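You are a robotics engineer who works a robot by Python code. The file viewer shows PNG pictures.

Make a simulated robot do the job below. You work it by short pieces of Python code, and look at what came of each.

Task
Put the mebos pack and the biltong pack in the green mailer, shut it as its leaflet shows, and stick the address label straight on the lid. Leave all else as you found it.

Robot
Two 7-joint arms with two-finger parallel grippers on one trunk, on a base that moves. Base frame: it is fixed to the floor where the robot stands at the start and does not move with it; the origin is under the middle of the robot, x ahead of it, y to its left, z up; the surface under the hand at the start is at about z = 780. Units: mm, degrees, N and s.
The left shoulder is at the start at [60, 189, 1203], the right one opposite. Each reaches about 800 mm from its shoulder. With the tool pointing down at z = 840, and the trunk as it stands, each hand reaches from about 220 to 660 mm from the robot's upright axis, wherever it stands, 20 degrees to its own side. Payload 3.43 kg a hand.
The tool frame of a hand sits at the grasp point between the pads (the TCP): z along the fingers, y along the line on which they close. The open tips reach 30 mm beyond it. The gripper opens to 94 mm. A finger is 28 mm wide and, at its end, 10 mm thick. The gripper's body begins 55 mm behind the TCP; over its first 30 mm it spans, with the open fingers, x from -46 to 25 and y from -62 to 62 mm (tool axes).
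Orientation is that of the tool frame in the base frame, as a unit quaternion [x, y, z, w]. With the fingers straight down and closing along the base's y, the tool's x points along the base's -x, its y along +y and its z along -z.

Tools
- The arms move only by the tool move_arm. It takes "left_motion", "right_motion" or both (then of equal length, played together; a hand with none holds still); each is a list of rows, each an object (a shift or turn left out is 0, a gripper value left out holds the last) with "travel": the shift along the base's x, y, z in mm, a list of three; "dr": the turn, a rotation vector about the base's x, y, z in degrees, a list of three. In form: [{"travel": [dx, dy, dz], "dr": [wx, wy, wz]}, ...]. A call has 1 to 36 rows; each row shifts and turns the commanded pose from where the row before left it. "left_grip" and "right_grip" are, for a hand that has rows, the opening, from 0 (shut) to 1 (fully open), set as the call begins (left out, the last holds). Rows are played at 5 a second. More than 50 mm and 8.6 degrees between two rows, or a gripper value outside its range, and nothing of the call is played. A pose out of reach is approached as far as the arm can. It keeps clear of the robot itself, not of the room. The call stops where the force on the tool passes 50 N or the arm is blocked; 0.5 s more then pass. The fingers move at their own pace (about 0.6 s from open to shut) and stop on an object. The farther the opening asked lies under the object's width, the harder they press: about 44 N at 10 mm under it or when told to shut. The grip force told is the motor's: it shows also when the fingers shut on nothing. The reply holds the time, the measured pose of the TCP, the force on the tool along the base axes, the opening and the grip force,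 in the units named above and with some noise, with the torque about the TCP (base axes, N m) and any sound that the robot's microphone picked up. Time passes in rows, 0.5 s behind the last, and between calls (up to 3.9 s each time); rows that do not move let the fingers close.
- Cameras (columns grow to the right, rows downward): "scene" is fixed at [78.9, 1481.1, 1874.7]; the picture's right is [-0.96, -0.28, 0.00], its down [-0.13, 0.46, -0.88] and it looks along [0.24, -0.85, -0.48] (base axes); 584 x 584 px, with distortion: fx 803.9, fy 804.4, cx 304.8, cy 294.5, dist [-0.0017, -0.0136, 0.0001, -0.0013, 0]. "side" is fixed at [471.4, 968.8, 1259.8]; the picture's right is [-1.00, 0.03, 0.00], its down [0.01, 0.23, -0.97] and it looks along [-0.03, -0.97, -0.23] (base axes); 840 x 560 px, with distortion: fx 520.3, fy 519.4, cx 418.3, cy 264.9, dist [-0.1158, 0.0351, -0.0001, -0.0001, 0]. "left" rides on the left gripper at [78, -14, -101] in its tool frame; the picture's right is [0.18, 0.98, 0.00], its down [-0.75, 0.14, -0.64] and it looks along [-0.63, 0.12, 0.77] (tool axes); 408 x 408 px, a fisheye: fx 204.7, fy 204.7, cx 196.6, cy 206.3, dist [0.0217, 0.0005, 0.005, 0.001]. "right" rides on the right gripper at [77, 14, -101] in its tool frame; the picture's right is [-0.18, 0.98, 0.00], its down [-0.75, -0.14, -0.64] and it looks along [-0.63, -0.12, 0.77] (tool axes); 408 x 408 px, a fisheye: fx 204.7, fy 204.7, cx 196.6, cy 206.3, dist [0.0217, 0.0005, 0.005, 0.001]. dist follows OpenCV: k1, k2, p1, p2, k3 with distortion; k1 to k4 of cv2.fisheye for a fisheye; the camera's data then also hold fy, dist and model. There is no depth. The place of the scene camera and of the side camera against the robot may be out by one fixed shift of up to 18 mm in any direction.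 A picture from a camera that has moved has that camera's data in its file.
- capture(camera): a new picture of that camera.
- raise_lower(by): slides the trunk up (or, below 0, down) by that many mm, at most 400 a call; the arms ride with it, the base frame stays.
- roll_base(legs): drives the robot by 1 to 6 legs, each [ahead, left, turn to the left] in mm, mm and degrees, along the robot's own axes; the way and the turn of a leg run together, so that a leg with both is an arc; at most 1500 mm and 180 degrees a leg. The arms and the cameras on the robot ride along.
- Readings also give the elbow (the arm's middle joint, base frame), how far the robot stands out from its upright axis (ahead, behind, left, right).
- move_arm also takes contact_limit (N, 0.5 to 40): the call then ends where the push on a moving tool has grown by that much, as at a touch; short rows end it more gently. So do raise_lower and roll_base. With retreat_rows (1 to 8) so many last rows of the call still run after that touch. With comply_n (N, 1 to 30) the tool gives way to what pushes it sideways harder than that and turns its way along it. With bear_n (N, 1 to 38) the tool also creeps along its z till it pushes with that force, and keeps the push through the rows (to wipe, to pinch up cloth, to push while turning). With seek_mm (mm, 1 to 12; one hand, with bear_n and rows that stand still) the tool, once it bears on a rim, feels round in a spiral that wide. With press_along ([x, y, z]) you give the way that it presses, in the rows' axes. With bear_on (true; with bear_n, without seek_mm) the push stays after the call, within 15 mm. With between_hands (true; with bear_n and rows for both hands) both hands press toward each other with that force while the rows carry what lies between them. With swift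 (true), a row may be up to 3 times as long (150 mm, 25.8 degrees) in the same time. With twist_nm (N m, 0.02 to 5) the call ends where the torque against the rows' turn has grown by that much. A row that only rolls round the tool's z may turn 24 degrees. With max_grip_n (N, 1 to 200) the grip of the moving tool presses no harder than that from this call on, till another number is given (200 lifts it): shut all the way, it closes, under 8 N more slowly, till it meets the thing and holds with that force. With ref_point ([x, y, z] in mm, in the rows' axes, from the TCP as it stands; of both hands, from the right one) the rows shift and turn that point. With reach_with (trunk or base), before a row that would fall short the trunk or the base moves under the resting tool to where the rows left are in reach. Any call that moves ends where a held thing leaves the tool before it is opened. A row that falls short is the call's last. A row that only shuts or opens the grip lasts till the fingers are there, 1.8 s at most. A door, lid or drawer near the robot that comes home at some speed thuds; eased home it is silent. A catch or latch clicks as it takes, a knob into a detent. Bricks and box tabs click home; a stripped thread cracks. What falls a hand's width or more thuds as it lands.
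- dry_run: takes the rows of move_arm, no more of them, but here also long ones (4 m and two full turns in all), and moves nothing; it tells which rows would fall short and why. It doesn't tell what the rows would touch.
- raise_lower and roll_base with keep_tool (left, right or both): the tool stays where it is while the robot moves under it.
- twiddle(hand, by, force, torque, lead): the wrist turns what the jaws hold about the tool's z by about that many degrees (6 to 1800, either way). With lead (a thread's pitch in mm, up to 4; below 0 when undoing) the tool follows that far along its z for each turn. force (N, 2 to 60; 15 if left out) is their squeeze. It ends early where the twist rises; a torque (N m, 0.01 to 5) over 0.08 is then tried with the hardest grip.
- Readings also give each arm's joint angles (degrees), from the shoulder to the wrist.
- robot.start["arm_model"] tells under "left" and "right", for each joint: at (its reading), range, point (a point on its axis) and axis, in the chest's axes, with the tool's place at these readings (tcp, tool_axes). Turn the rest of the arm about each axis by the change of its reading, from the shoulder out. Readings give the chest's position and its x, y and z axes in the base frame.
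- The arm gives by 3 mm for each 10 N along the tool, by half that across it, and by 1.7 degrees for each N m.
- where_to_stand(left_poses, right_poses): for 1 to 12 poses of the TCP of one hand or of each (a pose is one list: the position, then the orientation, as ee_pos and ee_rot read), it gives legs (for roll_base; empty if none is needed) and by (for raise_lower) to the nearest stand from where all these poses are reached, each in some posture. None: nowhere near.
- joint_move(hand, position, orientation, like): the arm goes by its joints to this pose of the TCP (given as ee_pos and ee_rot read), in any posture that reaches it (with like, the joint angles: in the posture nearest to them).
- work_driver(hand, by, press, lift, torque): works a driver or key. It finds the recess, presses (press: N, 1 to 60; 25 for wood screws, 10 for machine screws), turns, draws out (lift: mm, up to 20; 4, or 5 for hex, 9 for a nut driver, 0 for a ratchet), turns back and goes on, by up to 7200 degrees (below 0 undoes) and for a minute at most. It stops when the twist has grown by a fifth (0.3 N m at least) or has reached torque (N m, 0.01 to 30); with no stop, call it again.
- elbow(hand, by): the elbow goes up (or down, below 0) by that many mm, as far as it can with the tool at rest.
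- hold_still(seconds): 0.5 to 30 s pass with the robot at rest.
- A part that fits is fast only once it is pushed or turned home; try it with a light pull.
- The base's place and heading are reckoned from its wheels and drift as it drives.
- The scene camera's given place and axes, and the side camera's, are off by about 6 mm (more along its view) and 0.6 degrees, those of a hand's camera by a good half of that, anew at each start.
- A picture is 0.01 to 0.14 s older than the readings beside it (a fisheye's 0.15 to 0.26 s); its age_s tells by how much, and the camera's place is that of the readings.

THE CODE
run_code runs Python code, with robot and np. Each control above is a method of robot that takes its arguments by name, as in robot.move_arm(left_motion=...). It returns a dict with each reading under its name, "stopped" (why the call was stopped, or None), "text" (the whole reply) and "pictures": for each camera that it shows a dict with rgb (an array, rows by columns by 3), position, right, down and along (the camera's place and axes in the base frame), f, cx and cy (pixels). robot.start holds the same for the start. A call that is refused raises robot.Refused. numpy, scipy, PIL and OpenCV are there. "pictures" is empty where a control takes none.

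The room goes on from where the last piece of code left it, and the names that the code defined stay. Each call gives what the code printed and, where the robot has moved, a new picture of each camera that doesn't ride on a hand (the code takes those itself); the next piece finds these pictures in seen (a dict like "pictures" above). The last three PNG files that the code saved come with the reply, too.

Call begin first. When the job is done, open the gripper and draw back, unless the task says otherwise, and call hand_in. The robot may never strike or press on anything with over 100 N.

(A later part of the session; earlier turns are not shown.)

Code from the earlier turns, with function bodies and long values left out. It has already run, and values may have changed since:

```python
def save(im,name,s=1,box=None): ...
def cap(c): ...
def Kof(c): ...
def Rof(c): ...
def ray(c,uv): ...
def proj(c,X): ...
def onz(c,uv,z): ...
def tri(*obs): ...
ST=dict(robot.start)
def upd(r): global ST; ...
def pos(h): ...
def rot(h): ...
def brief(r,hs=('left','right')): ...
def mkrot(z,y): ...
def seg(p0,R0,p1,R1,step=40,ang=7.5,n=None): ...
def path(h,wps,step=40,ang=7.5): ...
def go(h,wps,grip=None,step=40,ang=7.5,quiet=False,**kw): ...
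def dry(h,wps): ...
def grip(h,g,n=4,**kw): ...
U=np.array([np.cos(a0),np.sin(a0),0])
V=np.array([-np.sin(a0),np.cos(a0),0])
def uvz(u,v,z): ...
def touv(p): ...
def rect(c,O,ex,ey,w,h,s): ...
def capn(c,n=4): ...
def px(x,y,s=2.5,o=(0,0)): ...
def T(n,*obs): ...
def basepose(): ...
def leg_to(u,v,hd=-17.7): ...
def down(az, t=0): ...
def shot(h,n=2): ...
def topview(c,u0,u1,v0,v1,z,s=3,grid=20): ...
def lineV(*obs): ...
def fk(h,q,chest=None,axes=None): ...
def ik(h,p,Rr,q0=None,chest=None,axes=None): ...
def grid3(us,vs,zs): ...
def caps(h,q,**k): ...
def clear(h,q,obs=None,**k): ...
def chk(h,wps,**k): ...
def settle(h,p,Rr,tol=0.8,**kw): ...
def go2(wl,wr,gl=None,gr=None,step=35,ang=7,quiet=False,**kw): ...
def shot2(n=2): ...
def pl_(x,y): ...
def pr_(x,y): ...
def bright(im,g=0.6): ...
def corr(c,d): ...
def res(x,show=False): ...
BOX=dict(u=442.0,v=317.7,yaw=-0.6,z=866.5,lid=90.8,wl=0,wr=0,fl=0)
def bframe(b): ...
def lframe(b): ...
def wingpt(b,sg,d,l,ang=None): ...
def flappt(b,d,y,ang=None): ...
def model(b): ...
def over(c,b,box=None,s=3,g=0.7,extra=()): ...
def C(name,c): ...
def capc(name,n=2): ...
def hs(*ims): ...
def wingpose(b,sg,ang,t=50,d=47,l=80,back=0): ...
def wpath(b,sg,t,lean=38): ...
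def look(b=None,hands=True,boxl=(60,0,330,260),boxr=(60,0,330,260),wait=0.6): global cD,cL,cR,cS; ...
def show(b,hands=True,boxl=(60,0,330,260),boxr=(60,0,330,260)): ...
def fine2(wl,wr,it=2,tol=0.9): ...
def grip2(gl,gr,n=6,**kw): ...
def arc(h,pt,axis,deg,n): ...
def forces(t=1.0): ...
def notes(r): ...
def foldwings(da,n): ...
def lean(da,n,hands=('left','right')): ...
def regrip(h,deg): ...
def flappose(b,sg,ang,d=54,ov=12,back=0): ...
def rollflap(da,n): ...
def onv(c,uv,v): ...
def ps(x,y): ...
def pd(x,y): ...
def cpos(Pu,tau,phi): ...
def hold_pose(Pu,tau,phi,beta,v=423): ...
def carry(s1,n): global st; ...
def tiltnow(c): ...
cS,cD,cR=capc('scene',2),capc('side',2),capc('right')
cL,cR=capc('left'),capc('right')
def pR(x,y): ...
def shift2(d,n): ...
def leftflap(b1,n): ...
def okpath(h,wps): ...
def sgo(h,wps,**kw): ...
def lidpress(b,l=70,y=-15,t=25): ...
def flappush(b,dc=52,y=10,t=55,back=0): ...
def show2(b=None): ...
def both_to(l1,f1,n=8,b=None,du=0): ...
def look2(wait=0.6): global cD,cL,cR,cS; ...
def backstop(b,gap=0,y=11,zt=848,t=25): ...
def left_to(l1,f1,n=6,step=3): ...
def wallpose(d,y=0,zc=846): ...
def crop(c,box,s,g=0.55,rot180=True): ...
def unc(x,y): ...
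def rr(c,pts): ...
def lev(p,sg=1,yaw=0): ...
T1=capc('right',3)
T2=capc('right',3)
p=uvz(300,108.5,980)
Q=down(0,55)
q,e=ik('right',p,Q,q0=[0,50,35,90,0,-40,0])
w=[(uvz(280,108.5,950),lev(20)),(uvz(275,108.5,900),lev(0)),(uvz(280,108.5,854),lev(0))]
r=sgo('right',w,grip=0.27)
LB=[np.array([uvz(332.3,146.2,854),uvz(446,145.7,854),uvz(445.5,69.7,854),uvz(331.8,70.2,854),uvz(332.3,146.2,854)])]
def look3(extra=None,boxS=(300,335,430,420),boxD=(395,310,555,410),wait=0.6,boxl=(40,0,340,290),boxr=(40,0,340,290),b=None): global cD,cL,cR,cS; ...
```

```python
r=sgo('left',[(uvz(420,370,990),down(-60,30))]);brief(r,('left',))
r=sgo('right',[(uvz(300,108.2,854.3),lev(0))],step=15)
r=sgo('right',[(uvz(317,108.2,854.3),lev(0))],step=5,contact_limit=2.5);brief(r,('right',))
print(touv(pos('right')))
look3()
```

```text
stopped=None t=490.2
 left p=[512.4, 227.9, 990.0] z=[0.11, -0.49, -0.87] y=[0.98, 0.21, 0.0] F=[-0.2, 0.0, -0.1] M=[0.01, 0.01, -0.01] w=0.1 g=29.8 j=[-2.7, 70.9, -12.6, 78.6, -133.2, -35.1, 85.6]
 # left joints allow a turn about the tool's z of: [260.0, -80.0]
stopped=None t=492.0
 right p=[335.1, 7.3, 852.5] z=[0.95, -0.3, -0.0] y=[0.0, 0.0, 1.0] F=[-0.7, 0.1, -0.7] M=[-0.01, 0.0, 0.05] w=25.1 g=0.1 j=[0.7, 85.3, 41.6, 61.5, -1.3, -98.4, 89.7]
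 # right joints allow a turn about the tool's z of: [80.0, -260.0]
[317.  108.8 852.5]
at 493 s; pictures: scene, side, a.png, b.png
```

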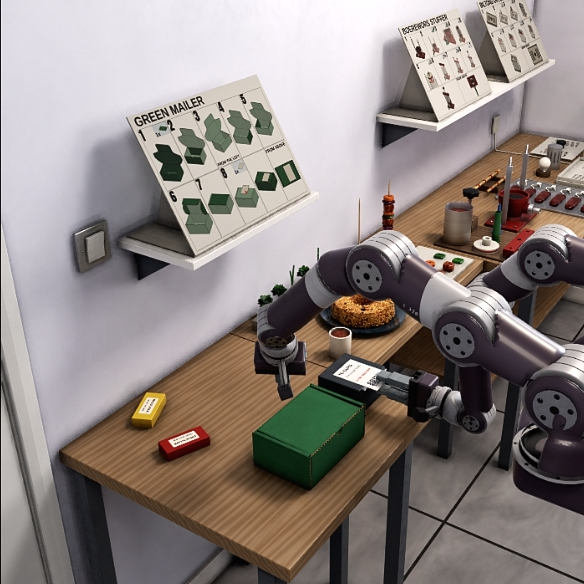

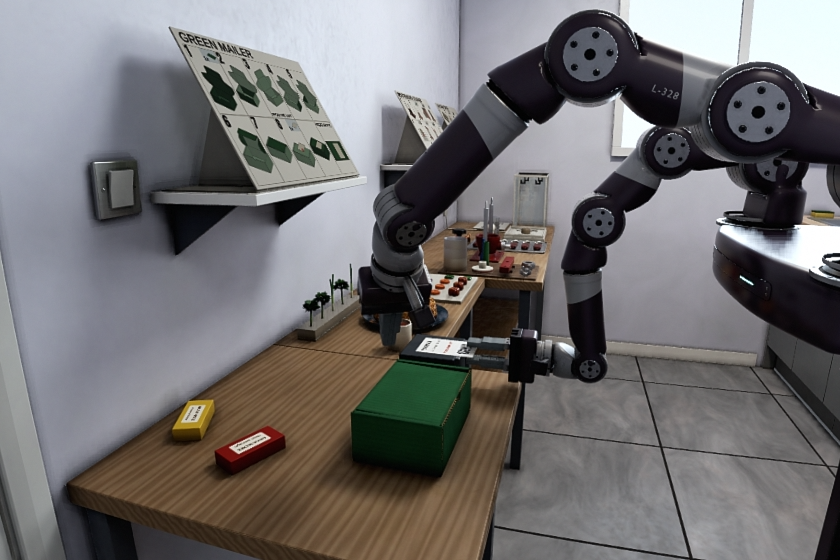

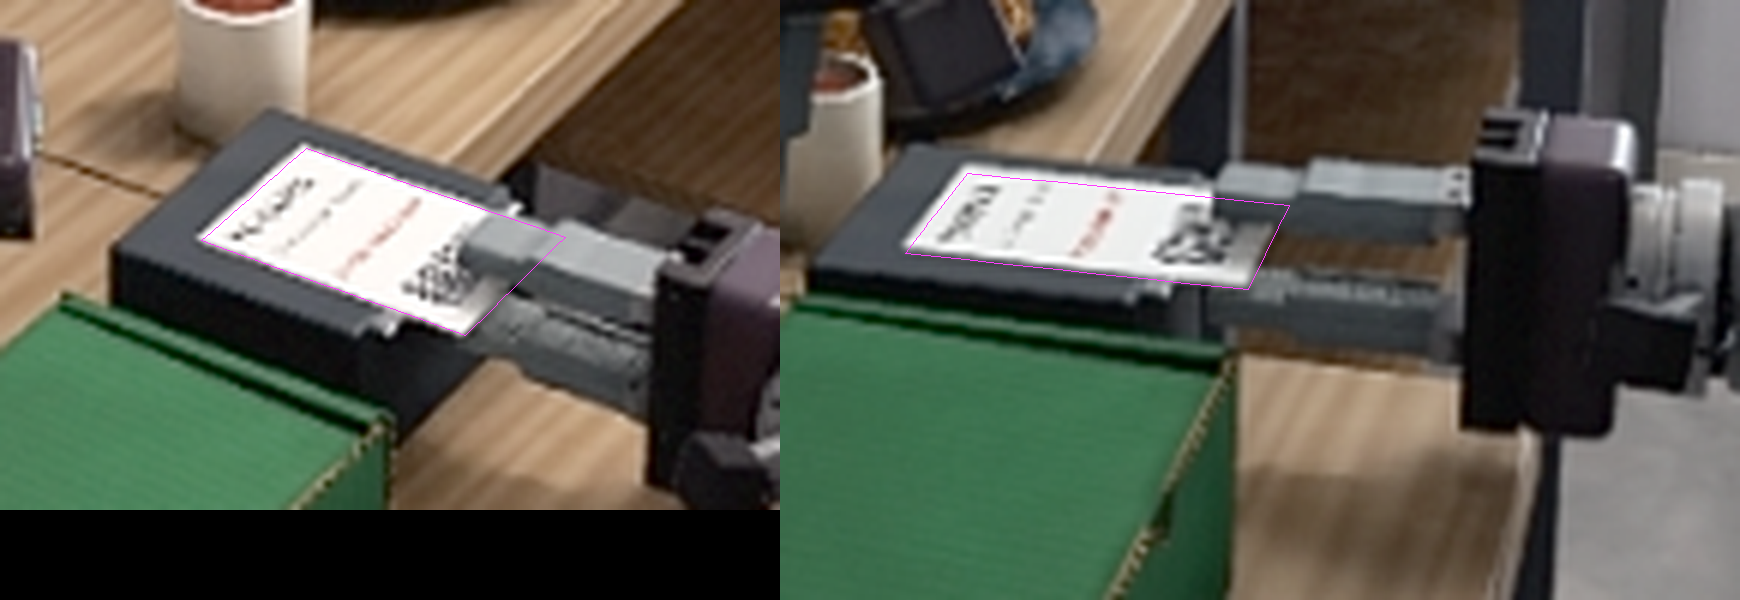

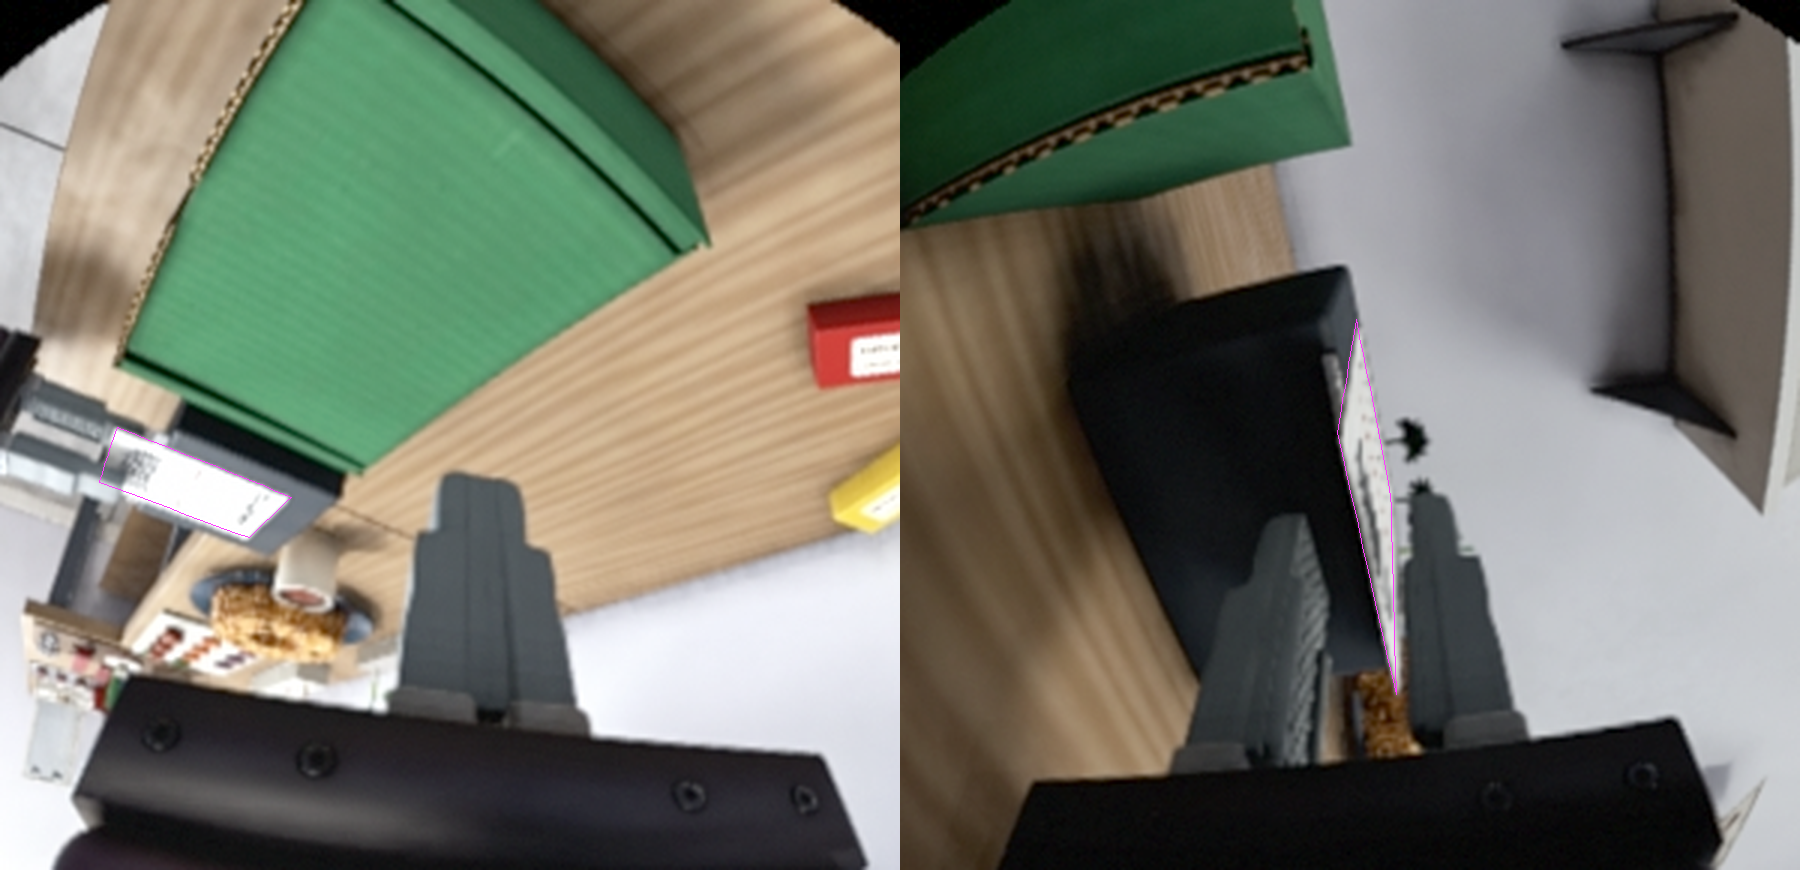

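```python
cLid=cL
r=upd(robot.move_arm(right_motion=[{'travel':[0,0,2.0]},{'travel':[0,0,0]}]));print(touv(pos('right')))
r=grip('right',0.1,3);print(touv(pos('right')))
r=grip('right',0.0,5,max_grip_n=25);print(touv(pos('right')))
G0=(pos('right').copy(),rot('right'))
look3()
save(topview(cLid,305,485,195,445,865,4),'c.png')
```

```text
[318.4 108.3 854.9]
stopped=None t=494.5
 right p=[336.3, 6.7, 855.0] z=[0.95, -0.3, 0.0] y=[-0.0, -0.0, 1.0] F=[0.4, 0.3, 0.8] M=[0.01, 0.02, 0.02] w=9.2 g=0.0 j=[0.4, 85.0, 41.8, 61.7, -0.9, -98.8, 90.1]
 # right joints allow a turn about the tool's z of: [80.0, -260.0]
[318.3 108.6 855. ]
stopped=None t=495.9
 right p=[335.0, 7.5, 855.7] z=[0.95, -0.3, 0.0] y=[-0.0, -0.0, 1.0] F=[-1.1, -1.6, 0.4] M=[-0.06, 0.0, -0.03] w=0.3 g=40.9 j=[0.5, 84.9, 41.8, 61.8, -1.1, -98.7, 90.0]
 # right joints allow a turn about the tool's z of: [80.0, -260.0]
[316.9 109.  855.7]
at 497 s; pictures: scene, side, a.png, b.png, c.png
```

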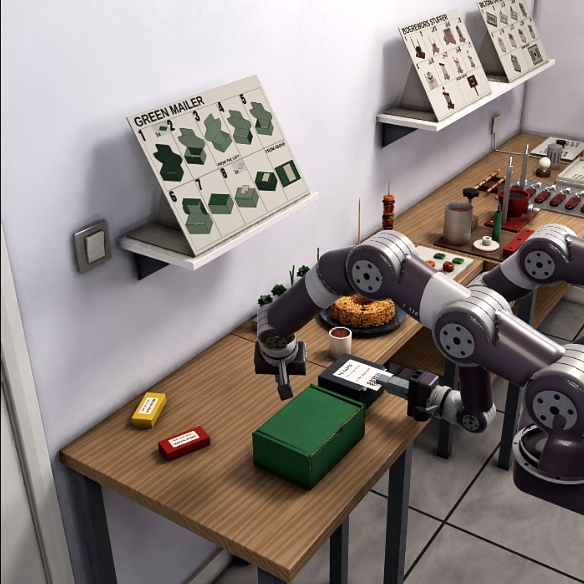

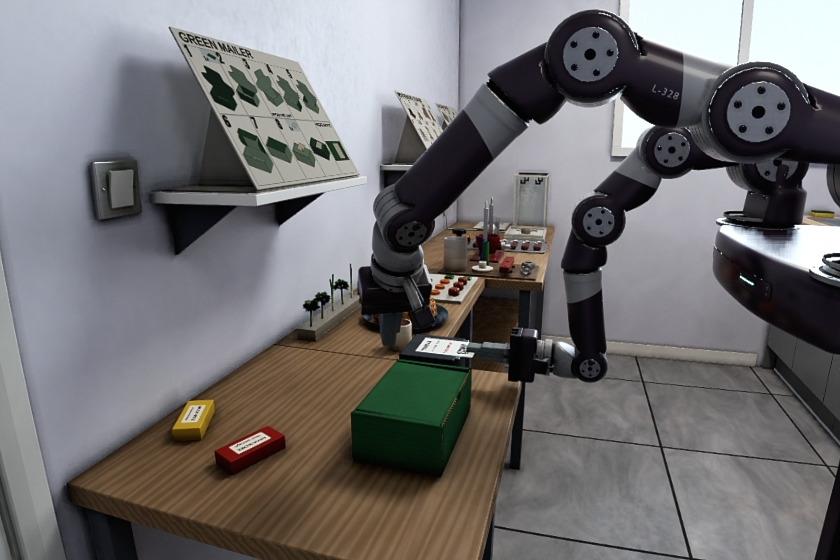

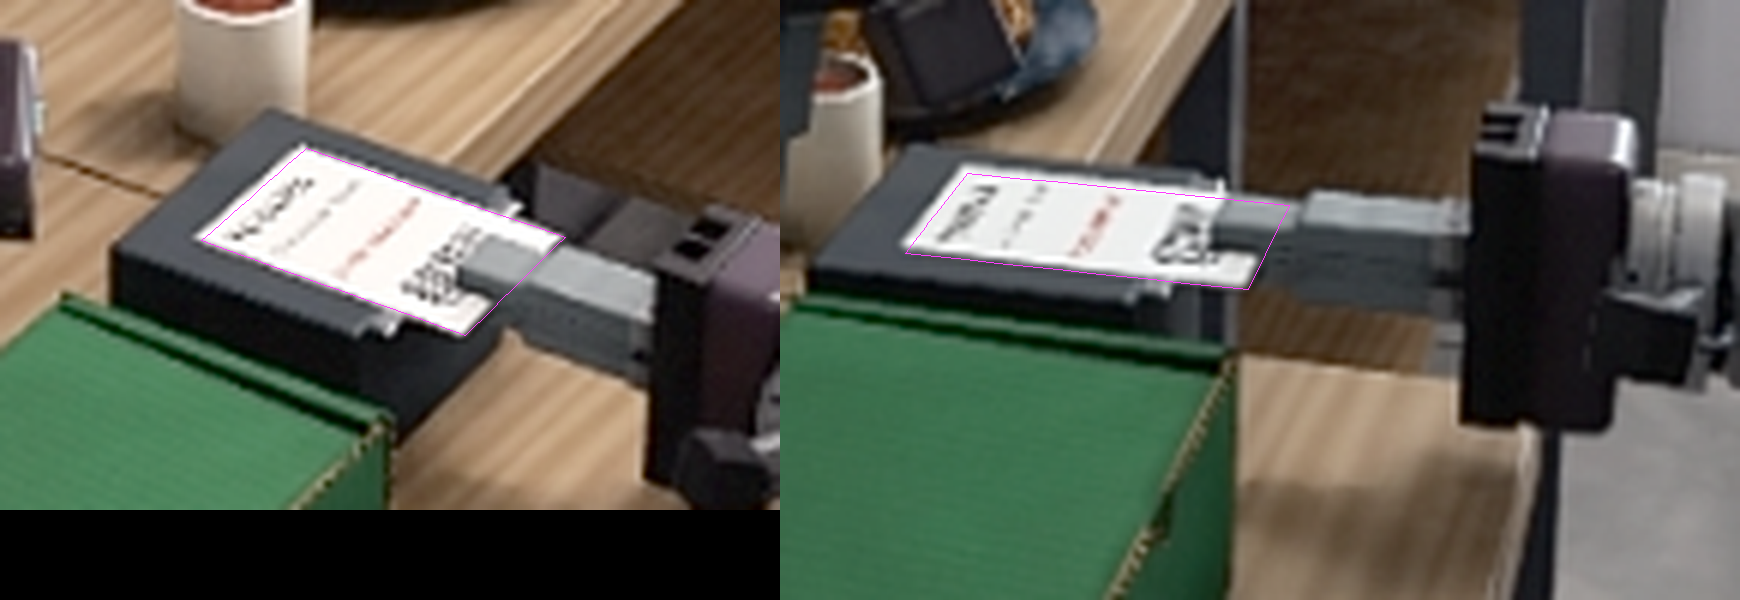

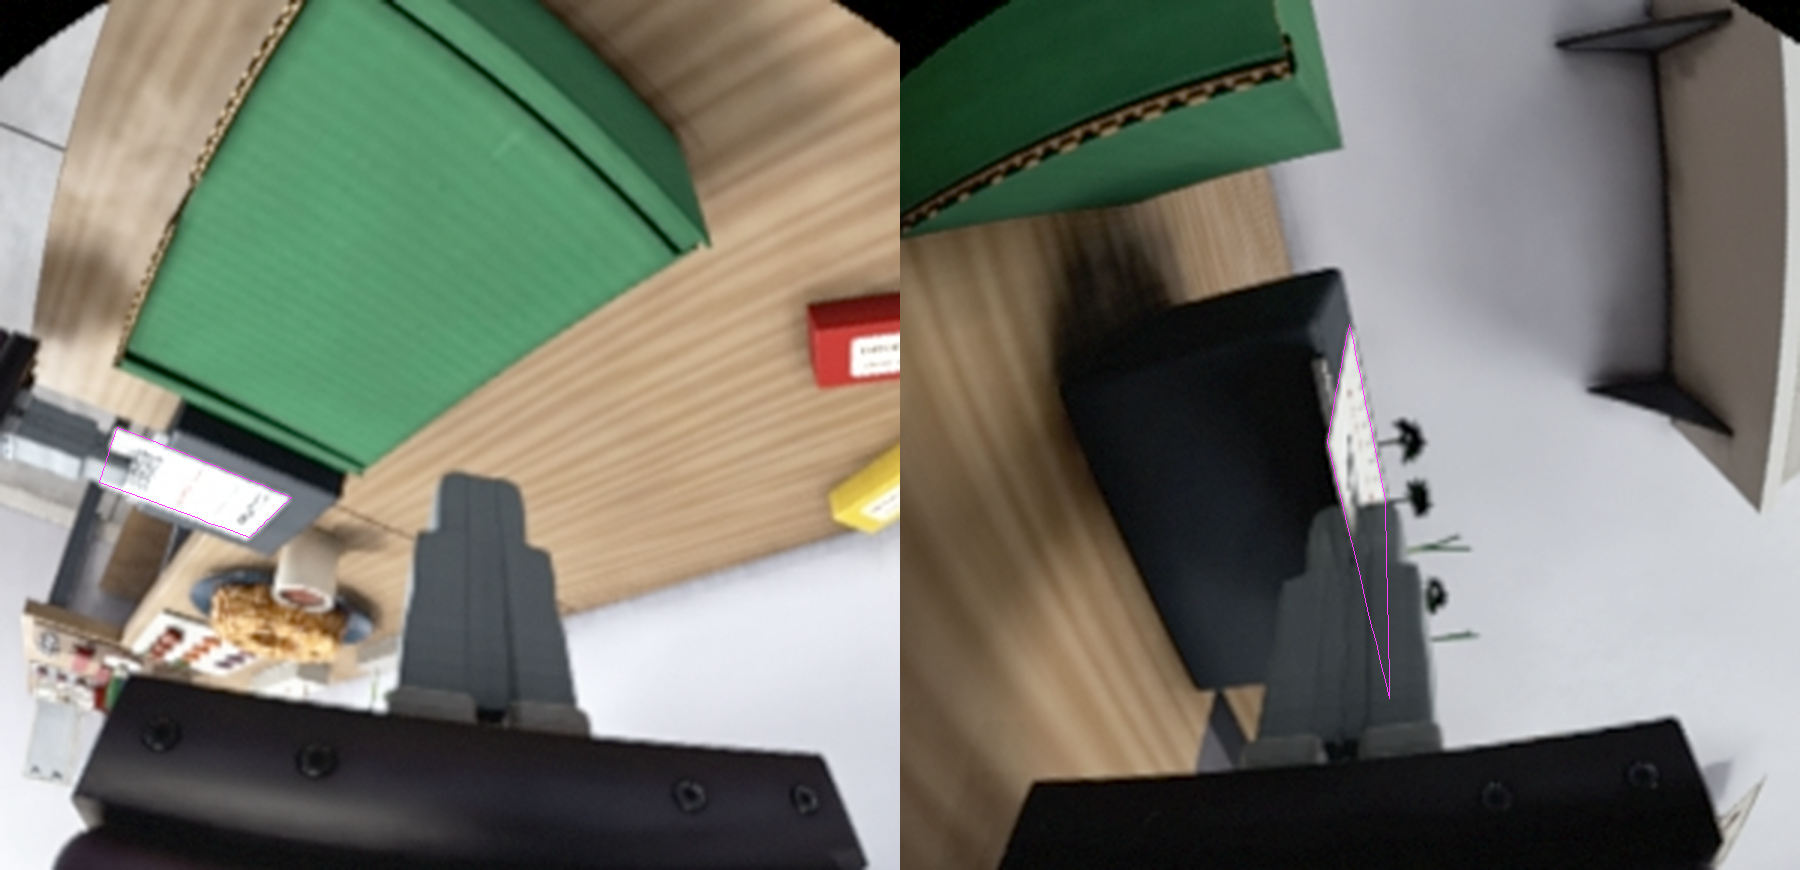

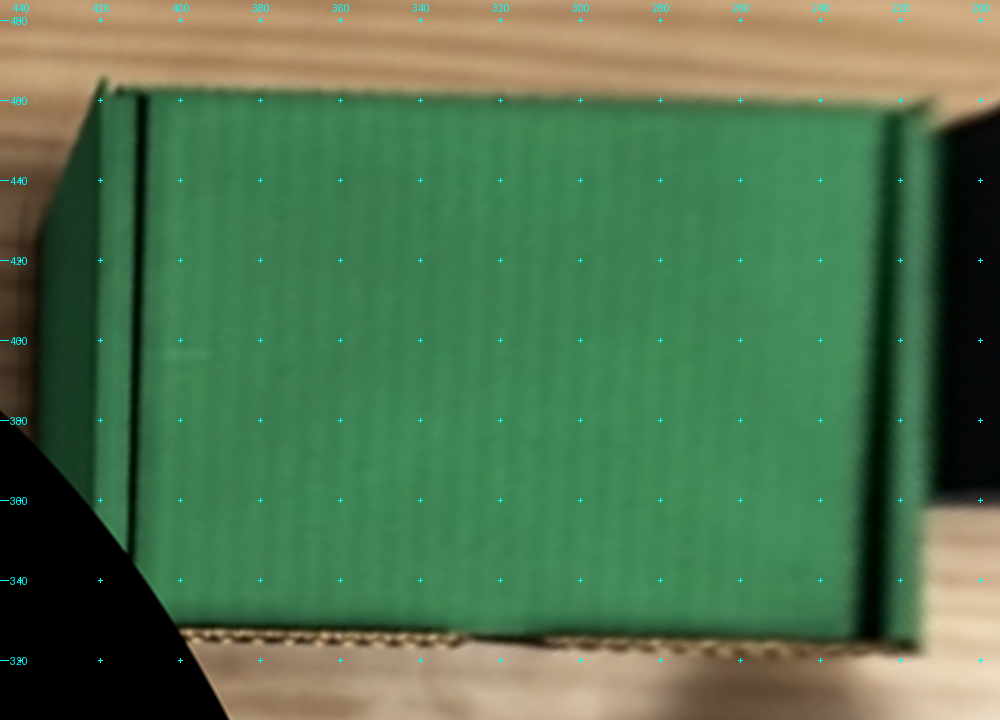

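```python
r=upd(robot.move_arm(right_motion=[{'travel':[0,0,2.0]}]*5+[{'travel':[0,0,0]}]*2,contact_limit=5));brief(r,('right',));print(touv(pos('right')))
look3()
```

```text
stopped=None t=498.2
 right p=[335.0, 5.4, 865.7] z=[0.95, -0.3, -0.0] y=[-0.0, -0.0, 1.0] F=[-0.1, -0.1, -0.7] M=[0.0, 0.01, 0.02] w=0.3 g=41.1 j=[0.6, 82.0, 42.9, 64.2, -1.1, -99.3, 90.0]
 # right joints allow a turn about the tool's z of: [80.0, -260.0]
[317.5 107.  865.7]
at 499 s; pictures: scene, side, a.png, b.png
```

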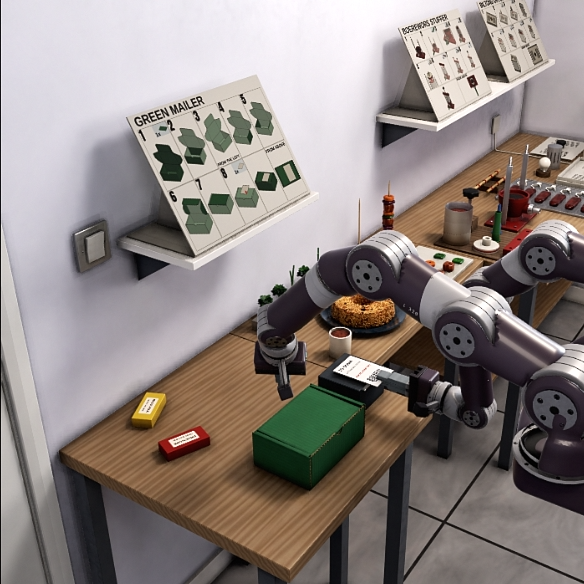

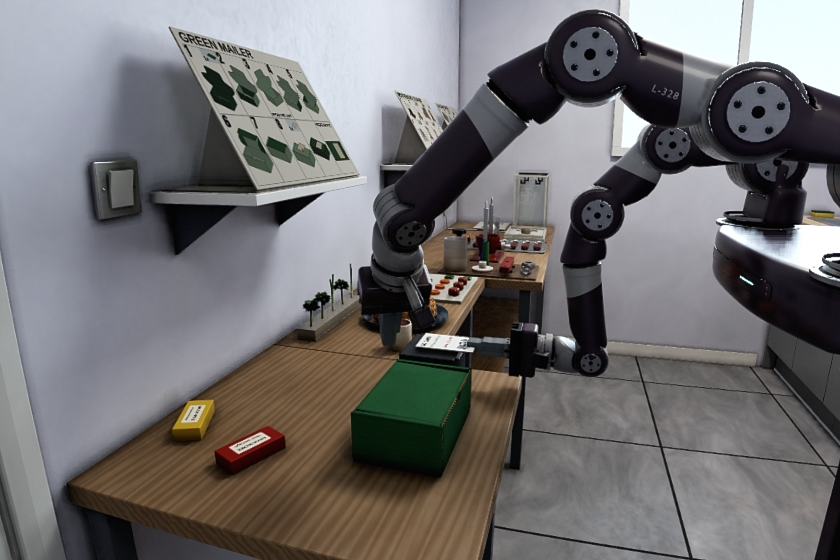

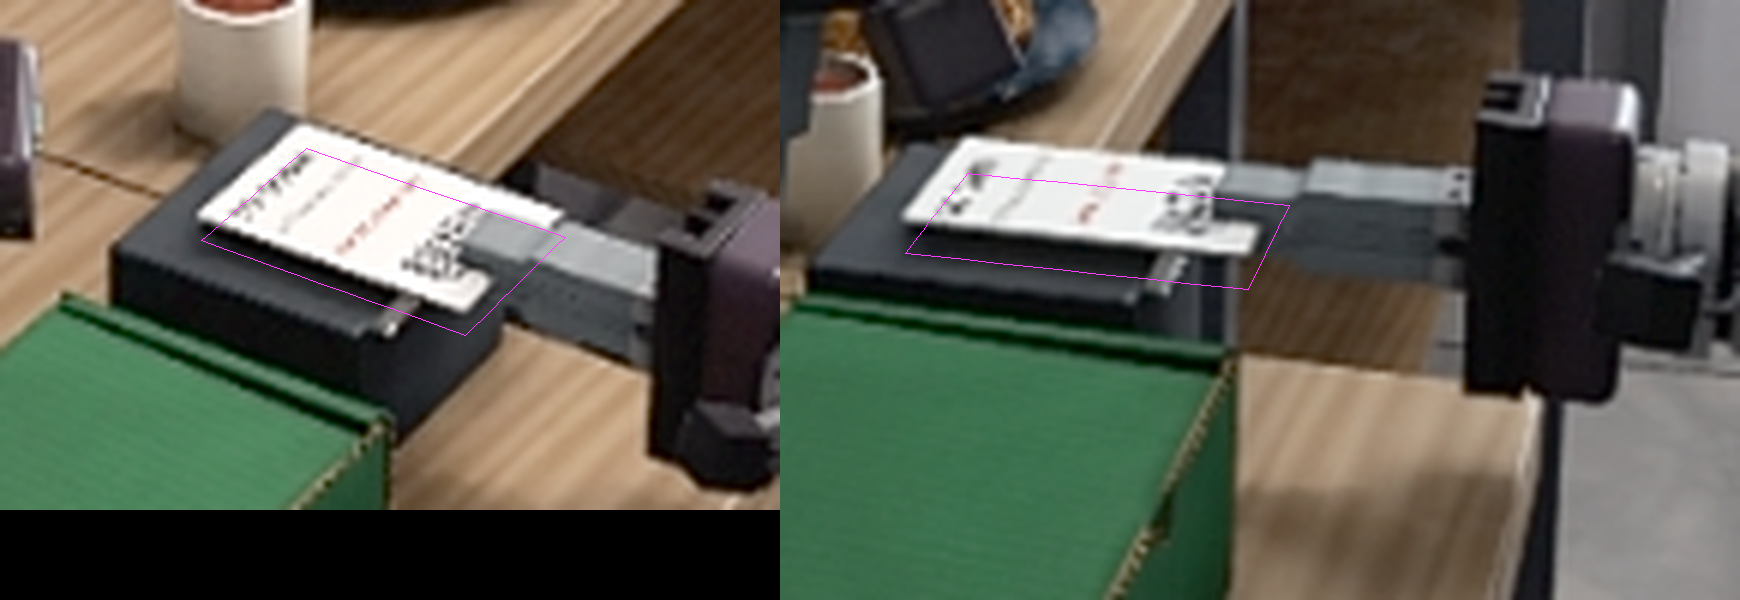

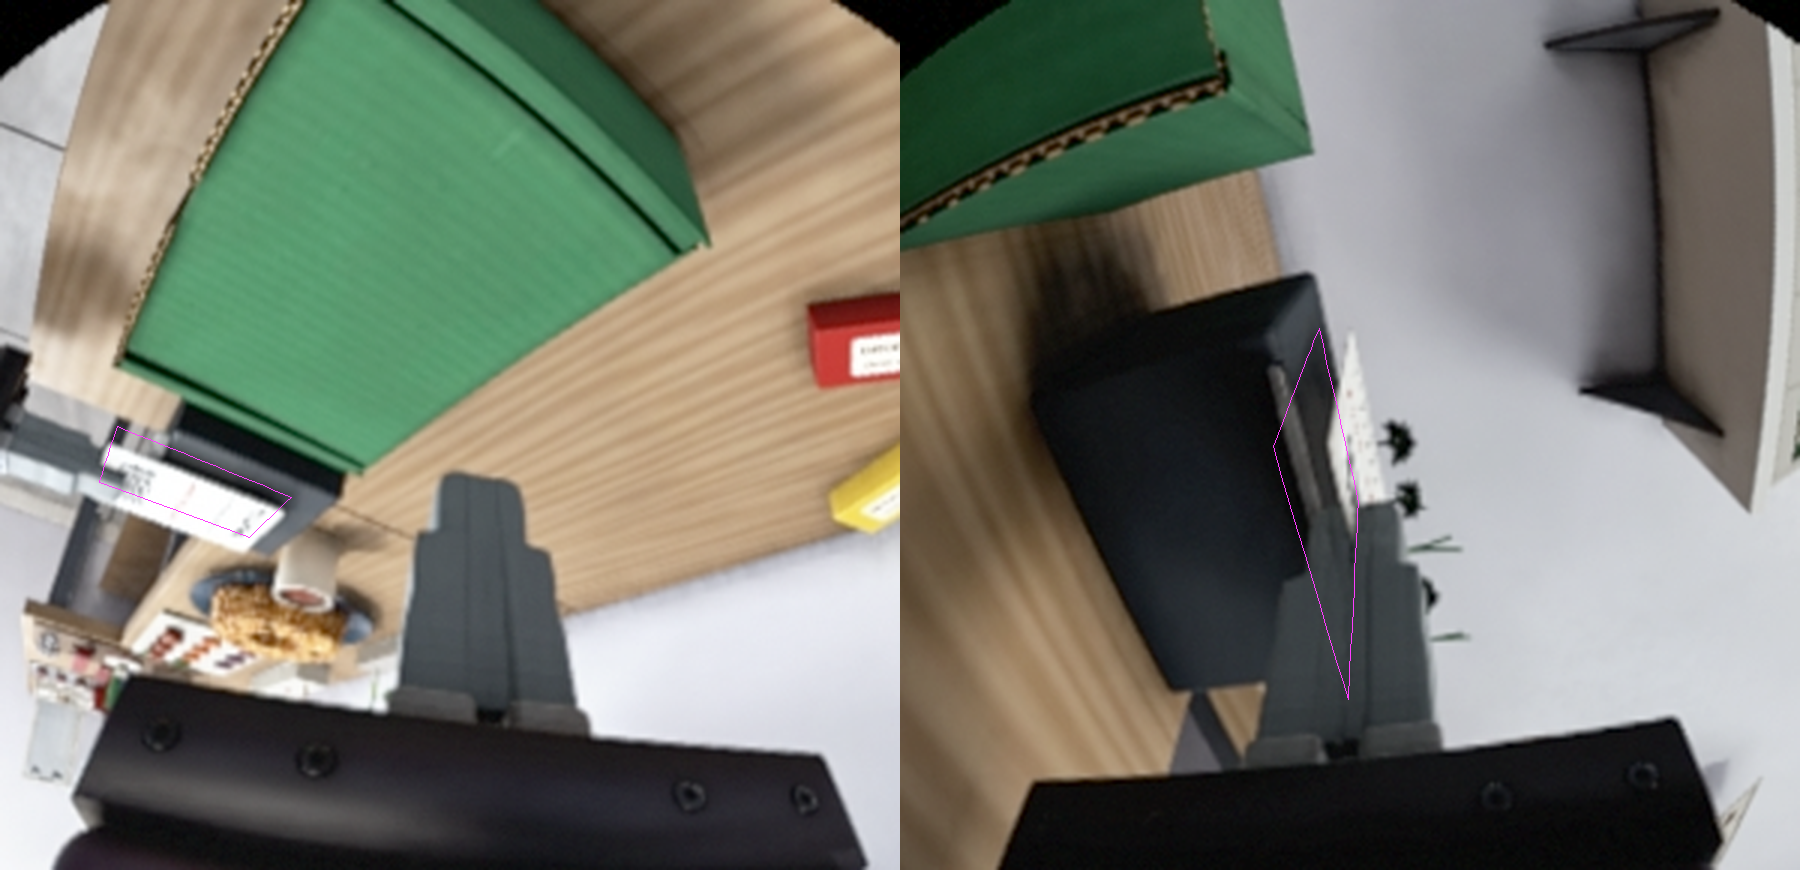

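```python
def toolyaw(Q):
    z=Q.as_matrix()[:,2];return np.degrees(np.arctan2(z@V,z@U)),np.degrees(-np.arcsin(z[2]))
print('at grasp',toolyaw(G0[1]),'now',toolyaw(rot('right')))
# label corners in tool frame
LT=np.array([G0[1].inv().apply(p-G0[0]) for p in LB[0]]);LT[:,1]=0;print(LT.round(1))
def labnow(): return [rot('right').apply(LT)+pos('right')]
p=uvz(430,310,1020);Q=down(-15,20)
q,e=ik('left',p,Q,q0=[-15,50,20,80,0,15,0]);print(q,e)
r=sgo('left',[(uvz(420,370,1030),None)])
r=upd(robot.joint_move(hand='left',position=p.tolist(),orientation=Q.as_quat().tolist(),like=q.tolist()));brief(r,('left',))
print(ST['left_elbow'])
w=[(uvz(317,108,900),lev(0)),(uvz(319,200,905),lev(0,1,-0.7)),(uvz(321,299,898),lev(0,1,-0.7))]
print(okpath('right',w))
```

```text
at grasp (np.float64(0.3208267828132649), np.float64(-0.07869246129050127)) now (np.float64(0.33836714888055713), np.float64(0.03457463681250224))
[[ 37.1   0.   15.6]
 [ 36.    0.  129.3]
 [-40.    0.  128.4]
 [-38.9   0.   14.7]
 [ 37.1   0.   15.6]]
[-17.2  59.5   7.6  59.8  -1.6  33.1   3.6] 0.0026167490612214834
stopped=None t=503.1
 left p=[503.8, 164.7, 1019.1] z=[0.29, -0.18, -0.94] y=[0.54, 0.84, -0.0] F=[-0.7, 0.3, 0.7] M=[-0.01, -0.01, -0.01] w=0.1 g=29.9 j=[-17.3, 67.3, -12.7, 73.1, -1.7, 32.2, 3.9]
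[248.5, 336.7, 1352.3]
True
at 503 s; pictures: scene, side
```

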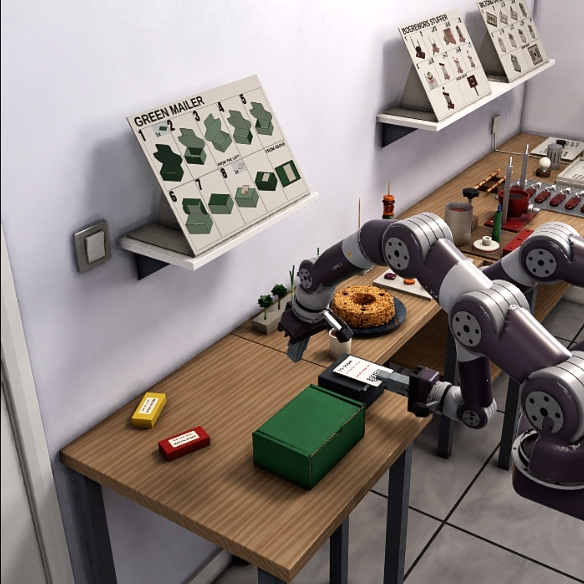

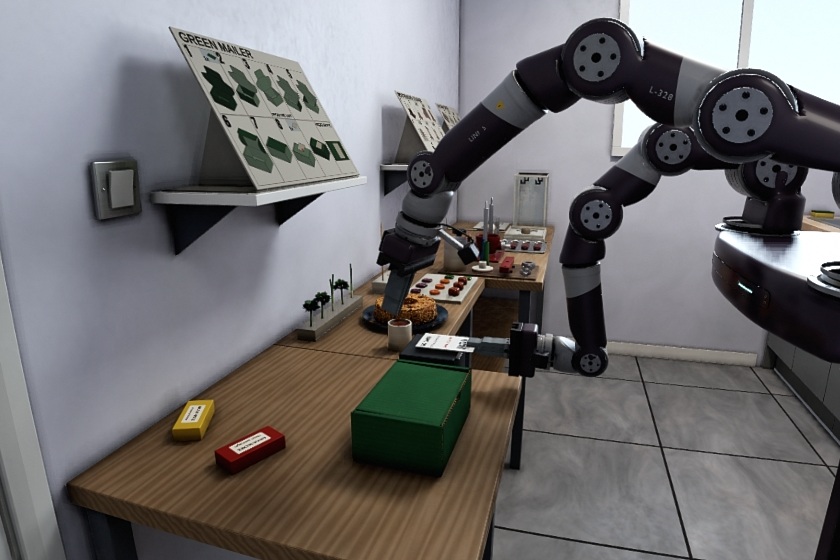

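```python
cLid2=capc('left',3)
w=[(uvz(317,108,900),lev(0)),(uvz(319,200,905),lev(0,1,-0.4)),(uvz(321.5,299,900),lev(0,1,-0.4)),(uvz(321.5,299,890),lev(0,1,-0.4))]
r=sgo('right',w,step=20);brief(r,('right',));print(touv(pos('right')),toolyaw(rot('right')))
BOX.update(u=460.5,v=318,yaw=-1.2,lid=-1.5)
SBx,DBx=(245,365,425,495),(345,335,545,480)
look3(labnow(),boxS=(270,365,420,465),boxD=(365,335,525,435),wait=0.8)
cL=capc('left',3)
save(hs(topview(cLid2,305,485,195,445,865.5,3.6),topview(cL,305,485,195,445,touv(pos('right'))[2],3.6)),'c.png')
```

```text
stopped=None t=506.0
 right p=[397.3, 189.0, 890.3] z=[0.95, -0.31, 0.0] y=[-0.0, 0.01, 1.0] F=[0.4, -0.5, -0.4] M=[0.0, 0.0, 0.0] w=0.3 g=40.6 j=[-36.4, 77.4, 38.8, 62.0, 36.6, -88.8, 88.7]
 # right joints allow a turn about the tool's z of: [80.0, -260.0]
[321.  300.8 890.3] (np.float64(-0.42373351772996765), np.float64(-0.10170321484186648))
at 507 s; pictures: scene, side, a.png, b.png, c.png
```

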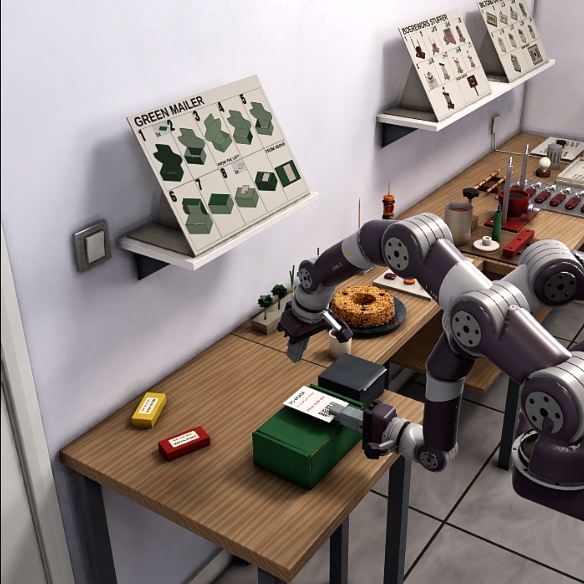

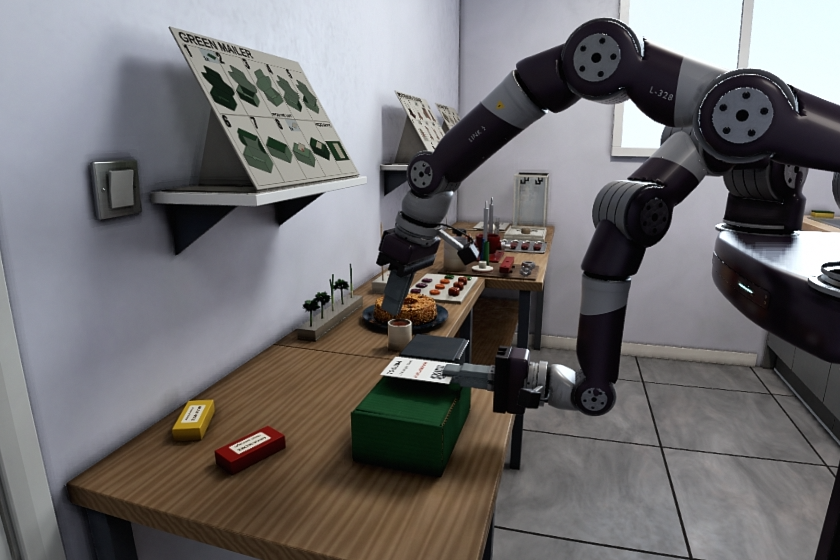

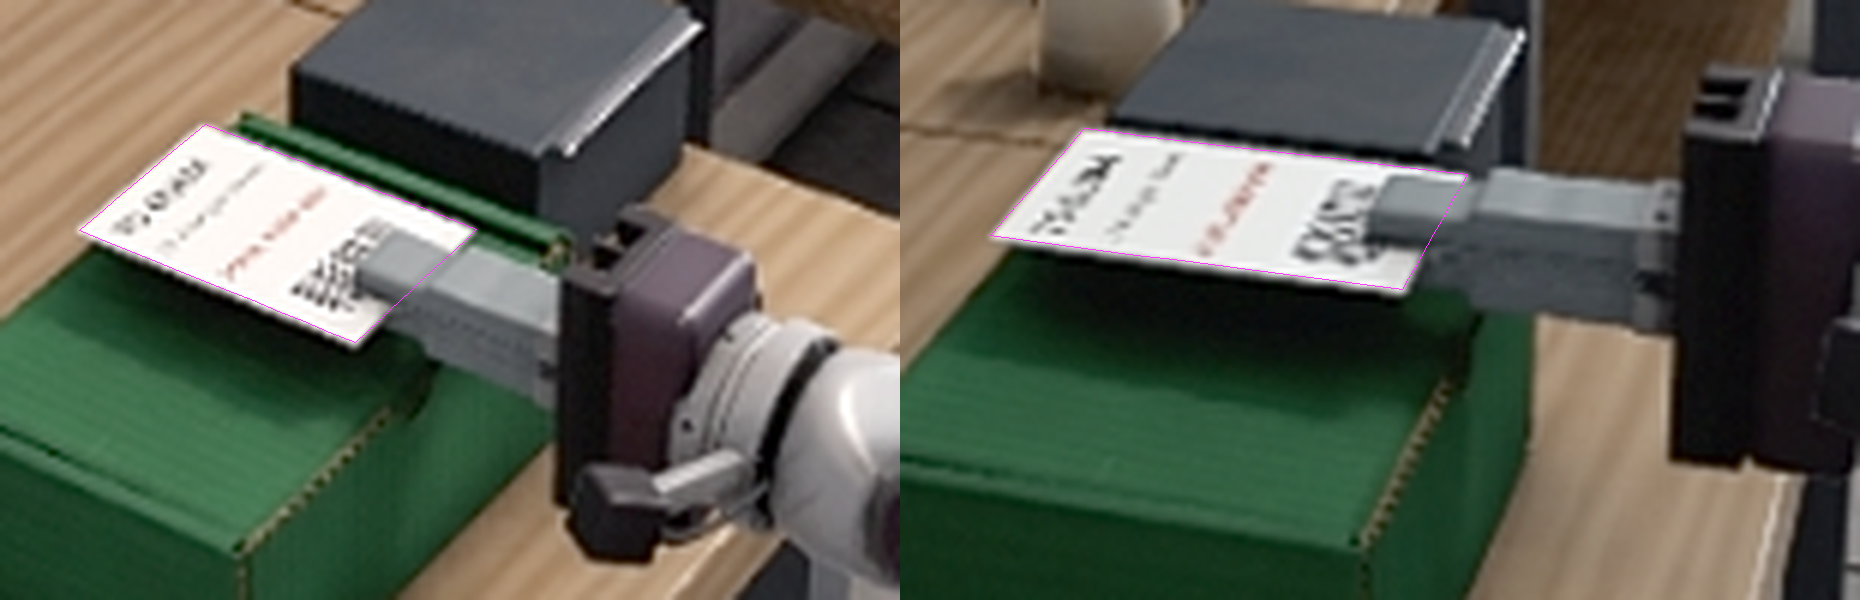

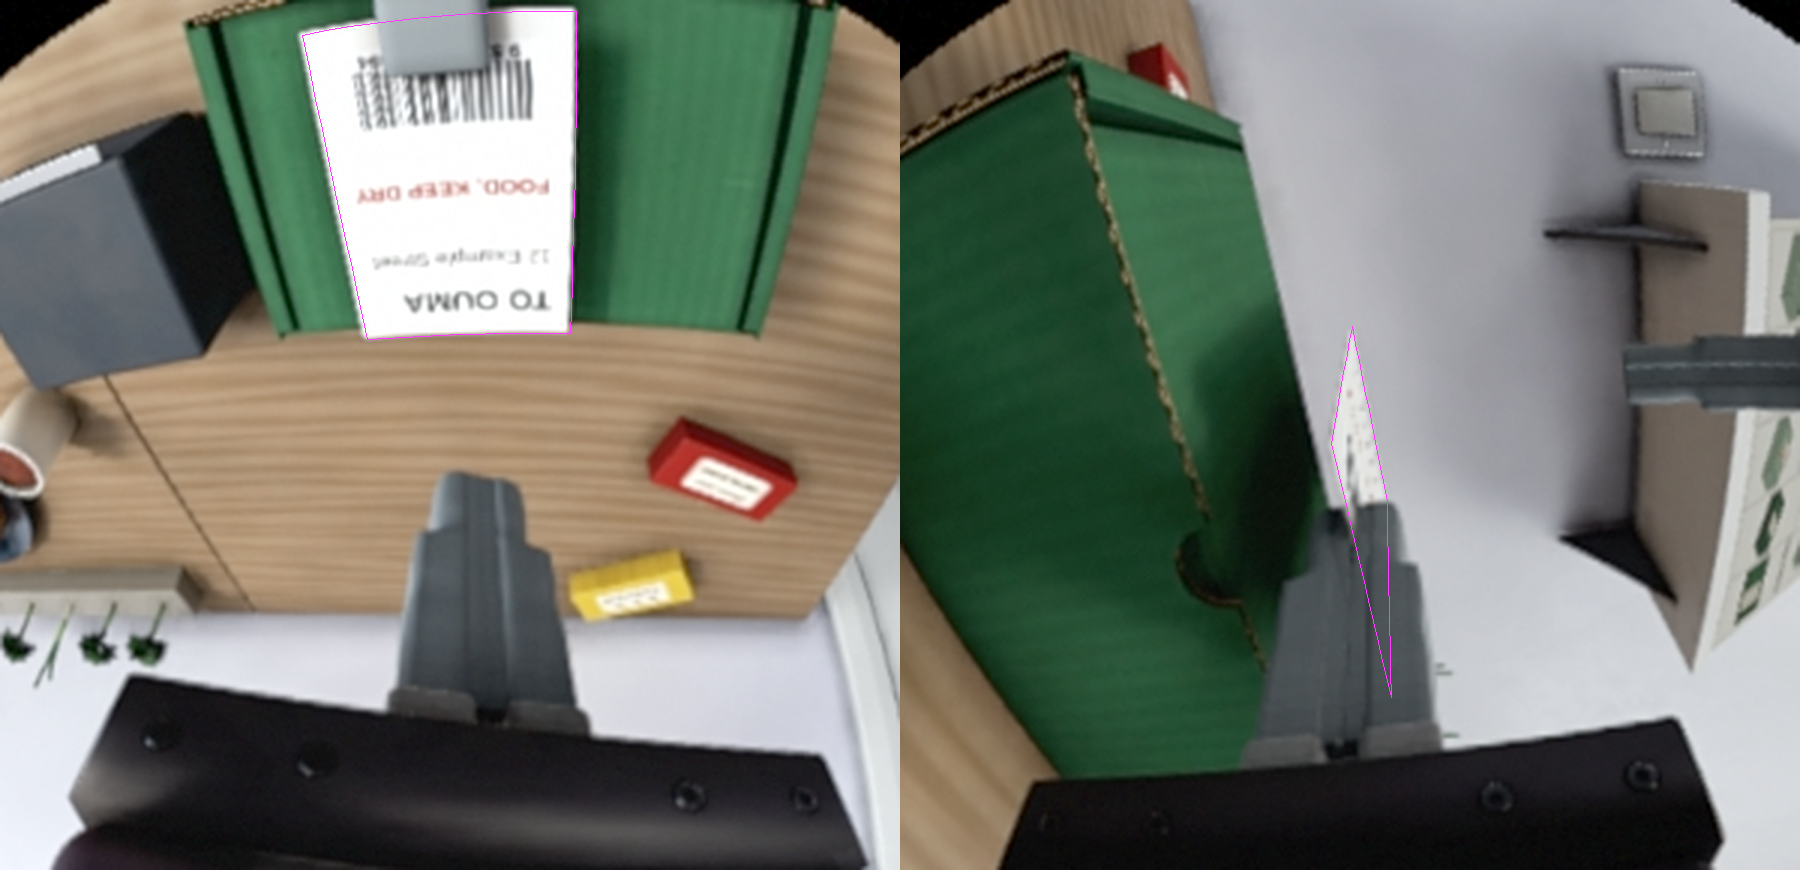

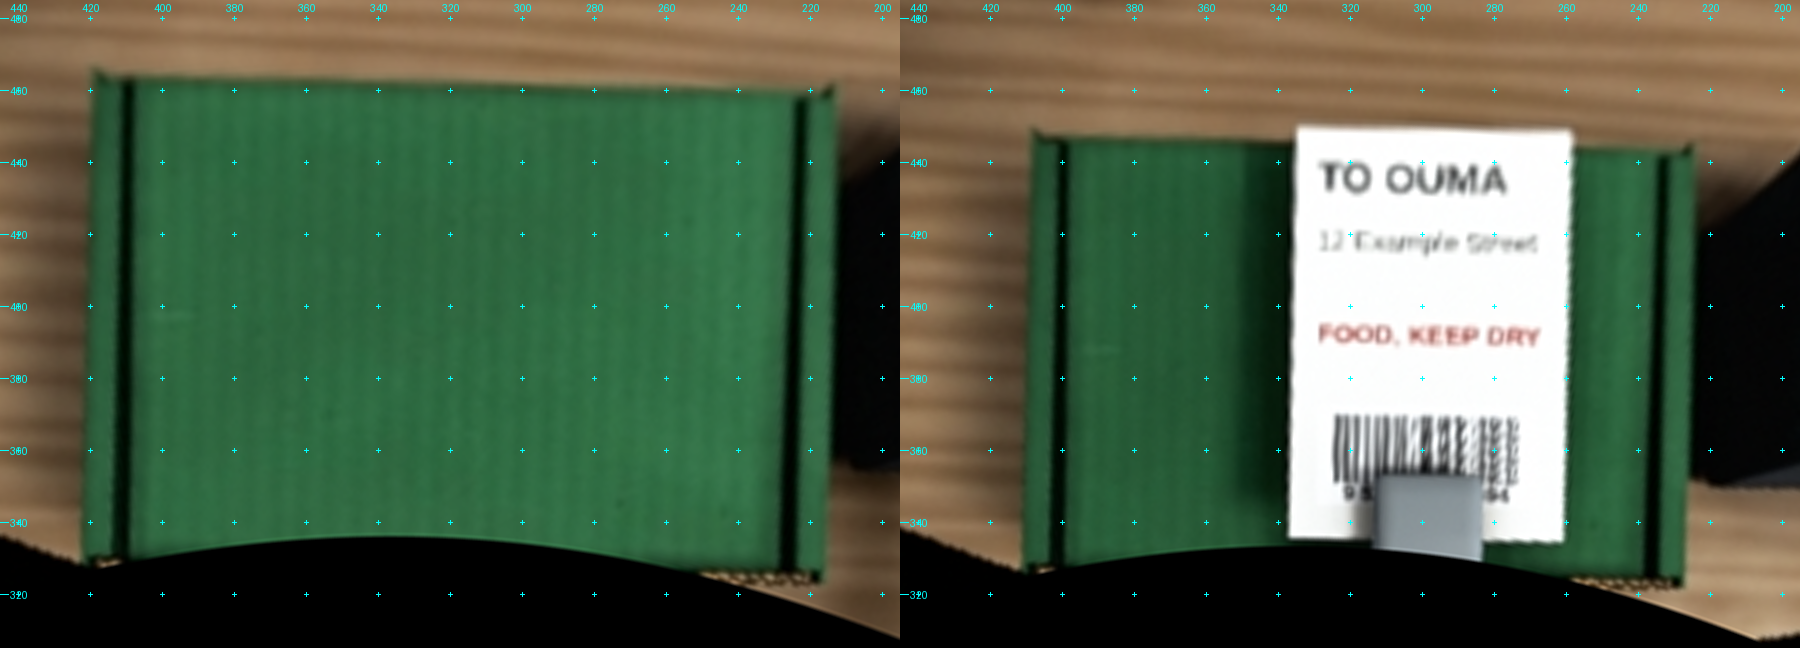

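```python
O,eu,ev=bframe(dict(BOX,u=461.5,v=316.3))
def lp(d,y,z): 
    p=O-eu*d+ev*y;p[2]=z;return p
ex=[np.array([lp(0,-20,z),lp(0,60,z)]) for z in (862,868)]+[np.array([lp(137,20,z),lp(137,60,z)]) for z in (858,864)]
save(hs(over(cR,None,(85,10,200,190),6,extra=ex),over(cR,None,(85,10,200,190),6)),'a.png')
print(touv(cR['position']))
```

```text
[219.6 387.5 908. ]
at 507 s; pictures: a.png
```

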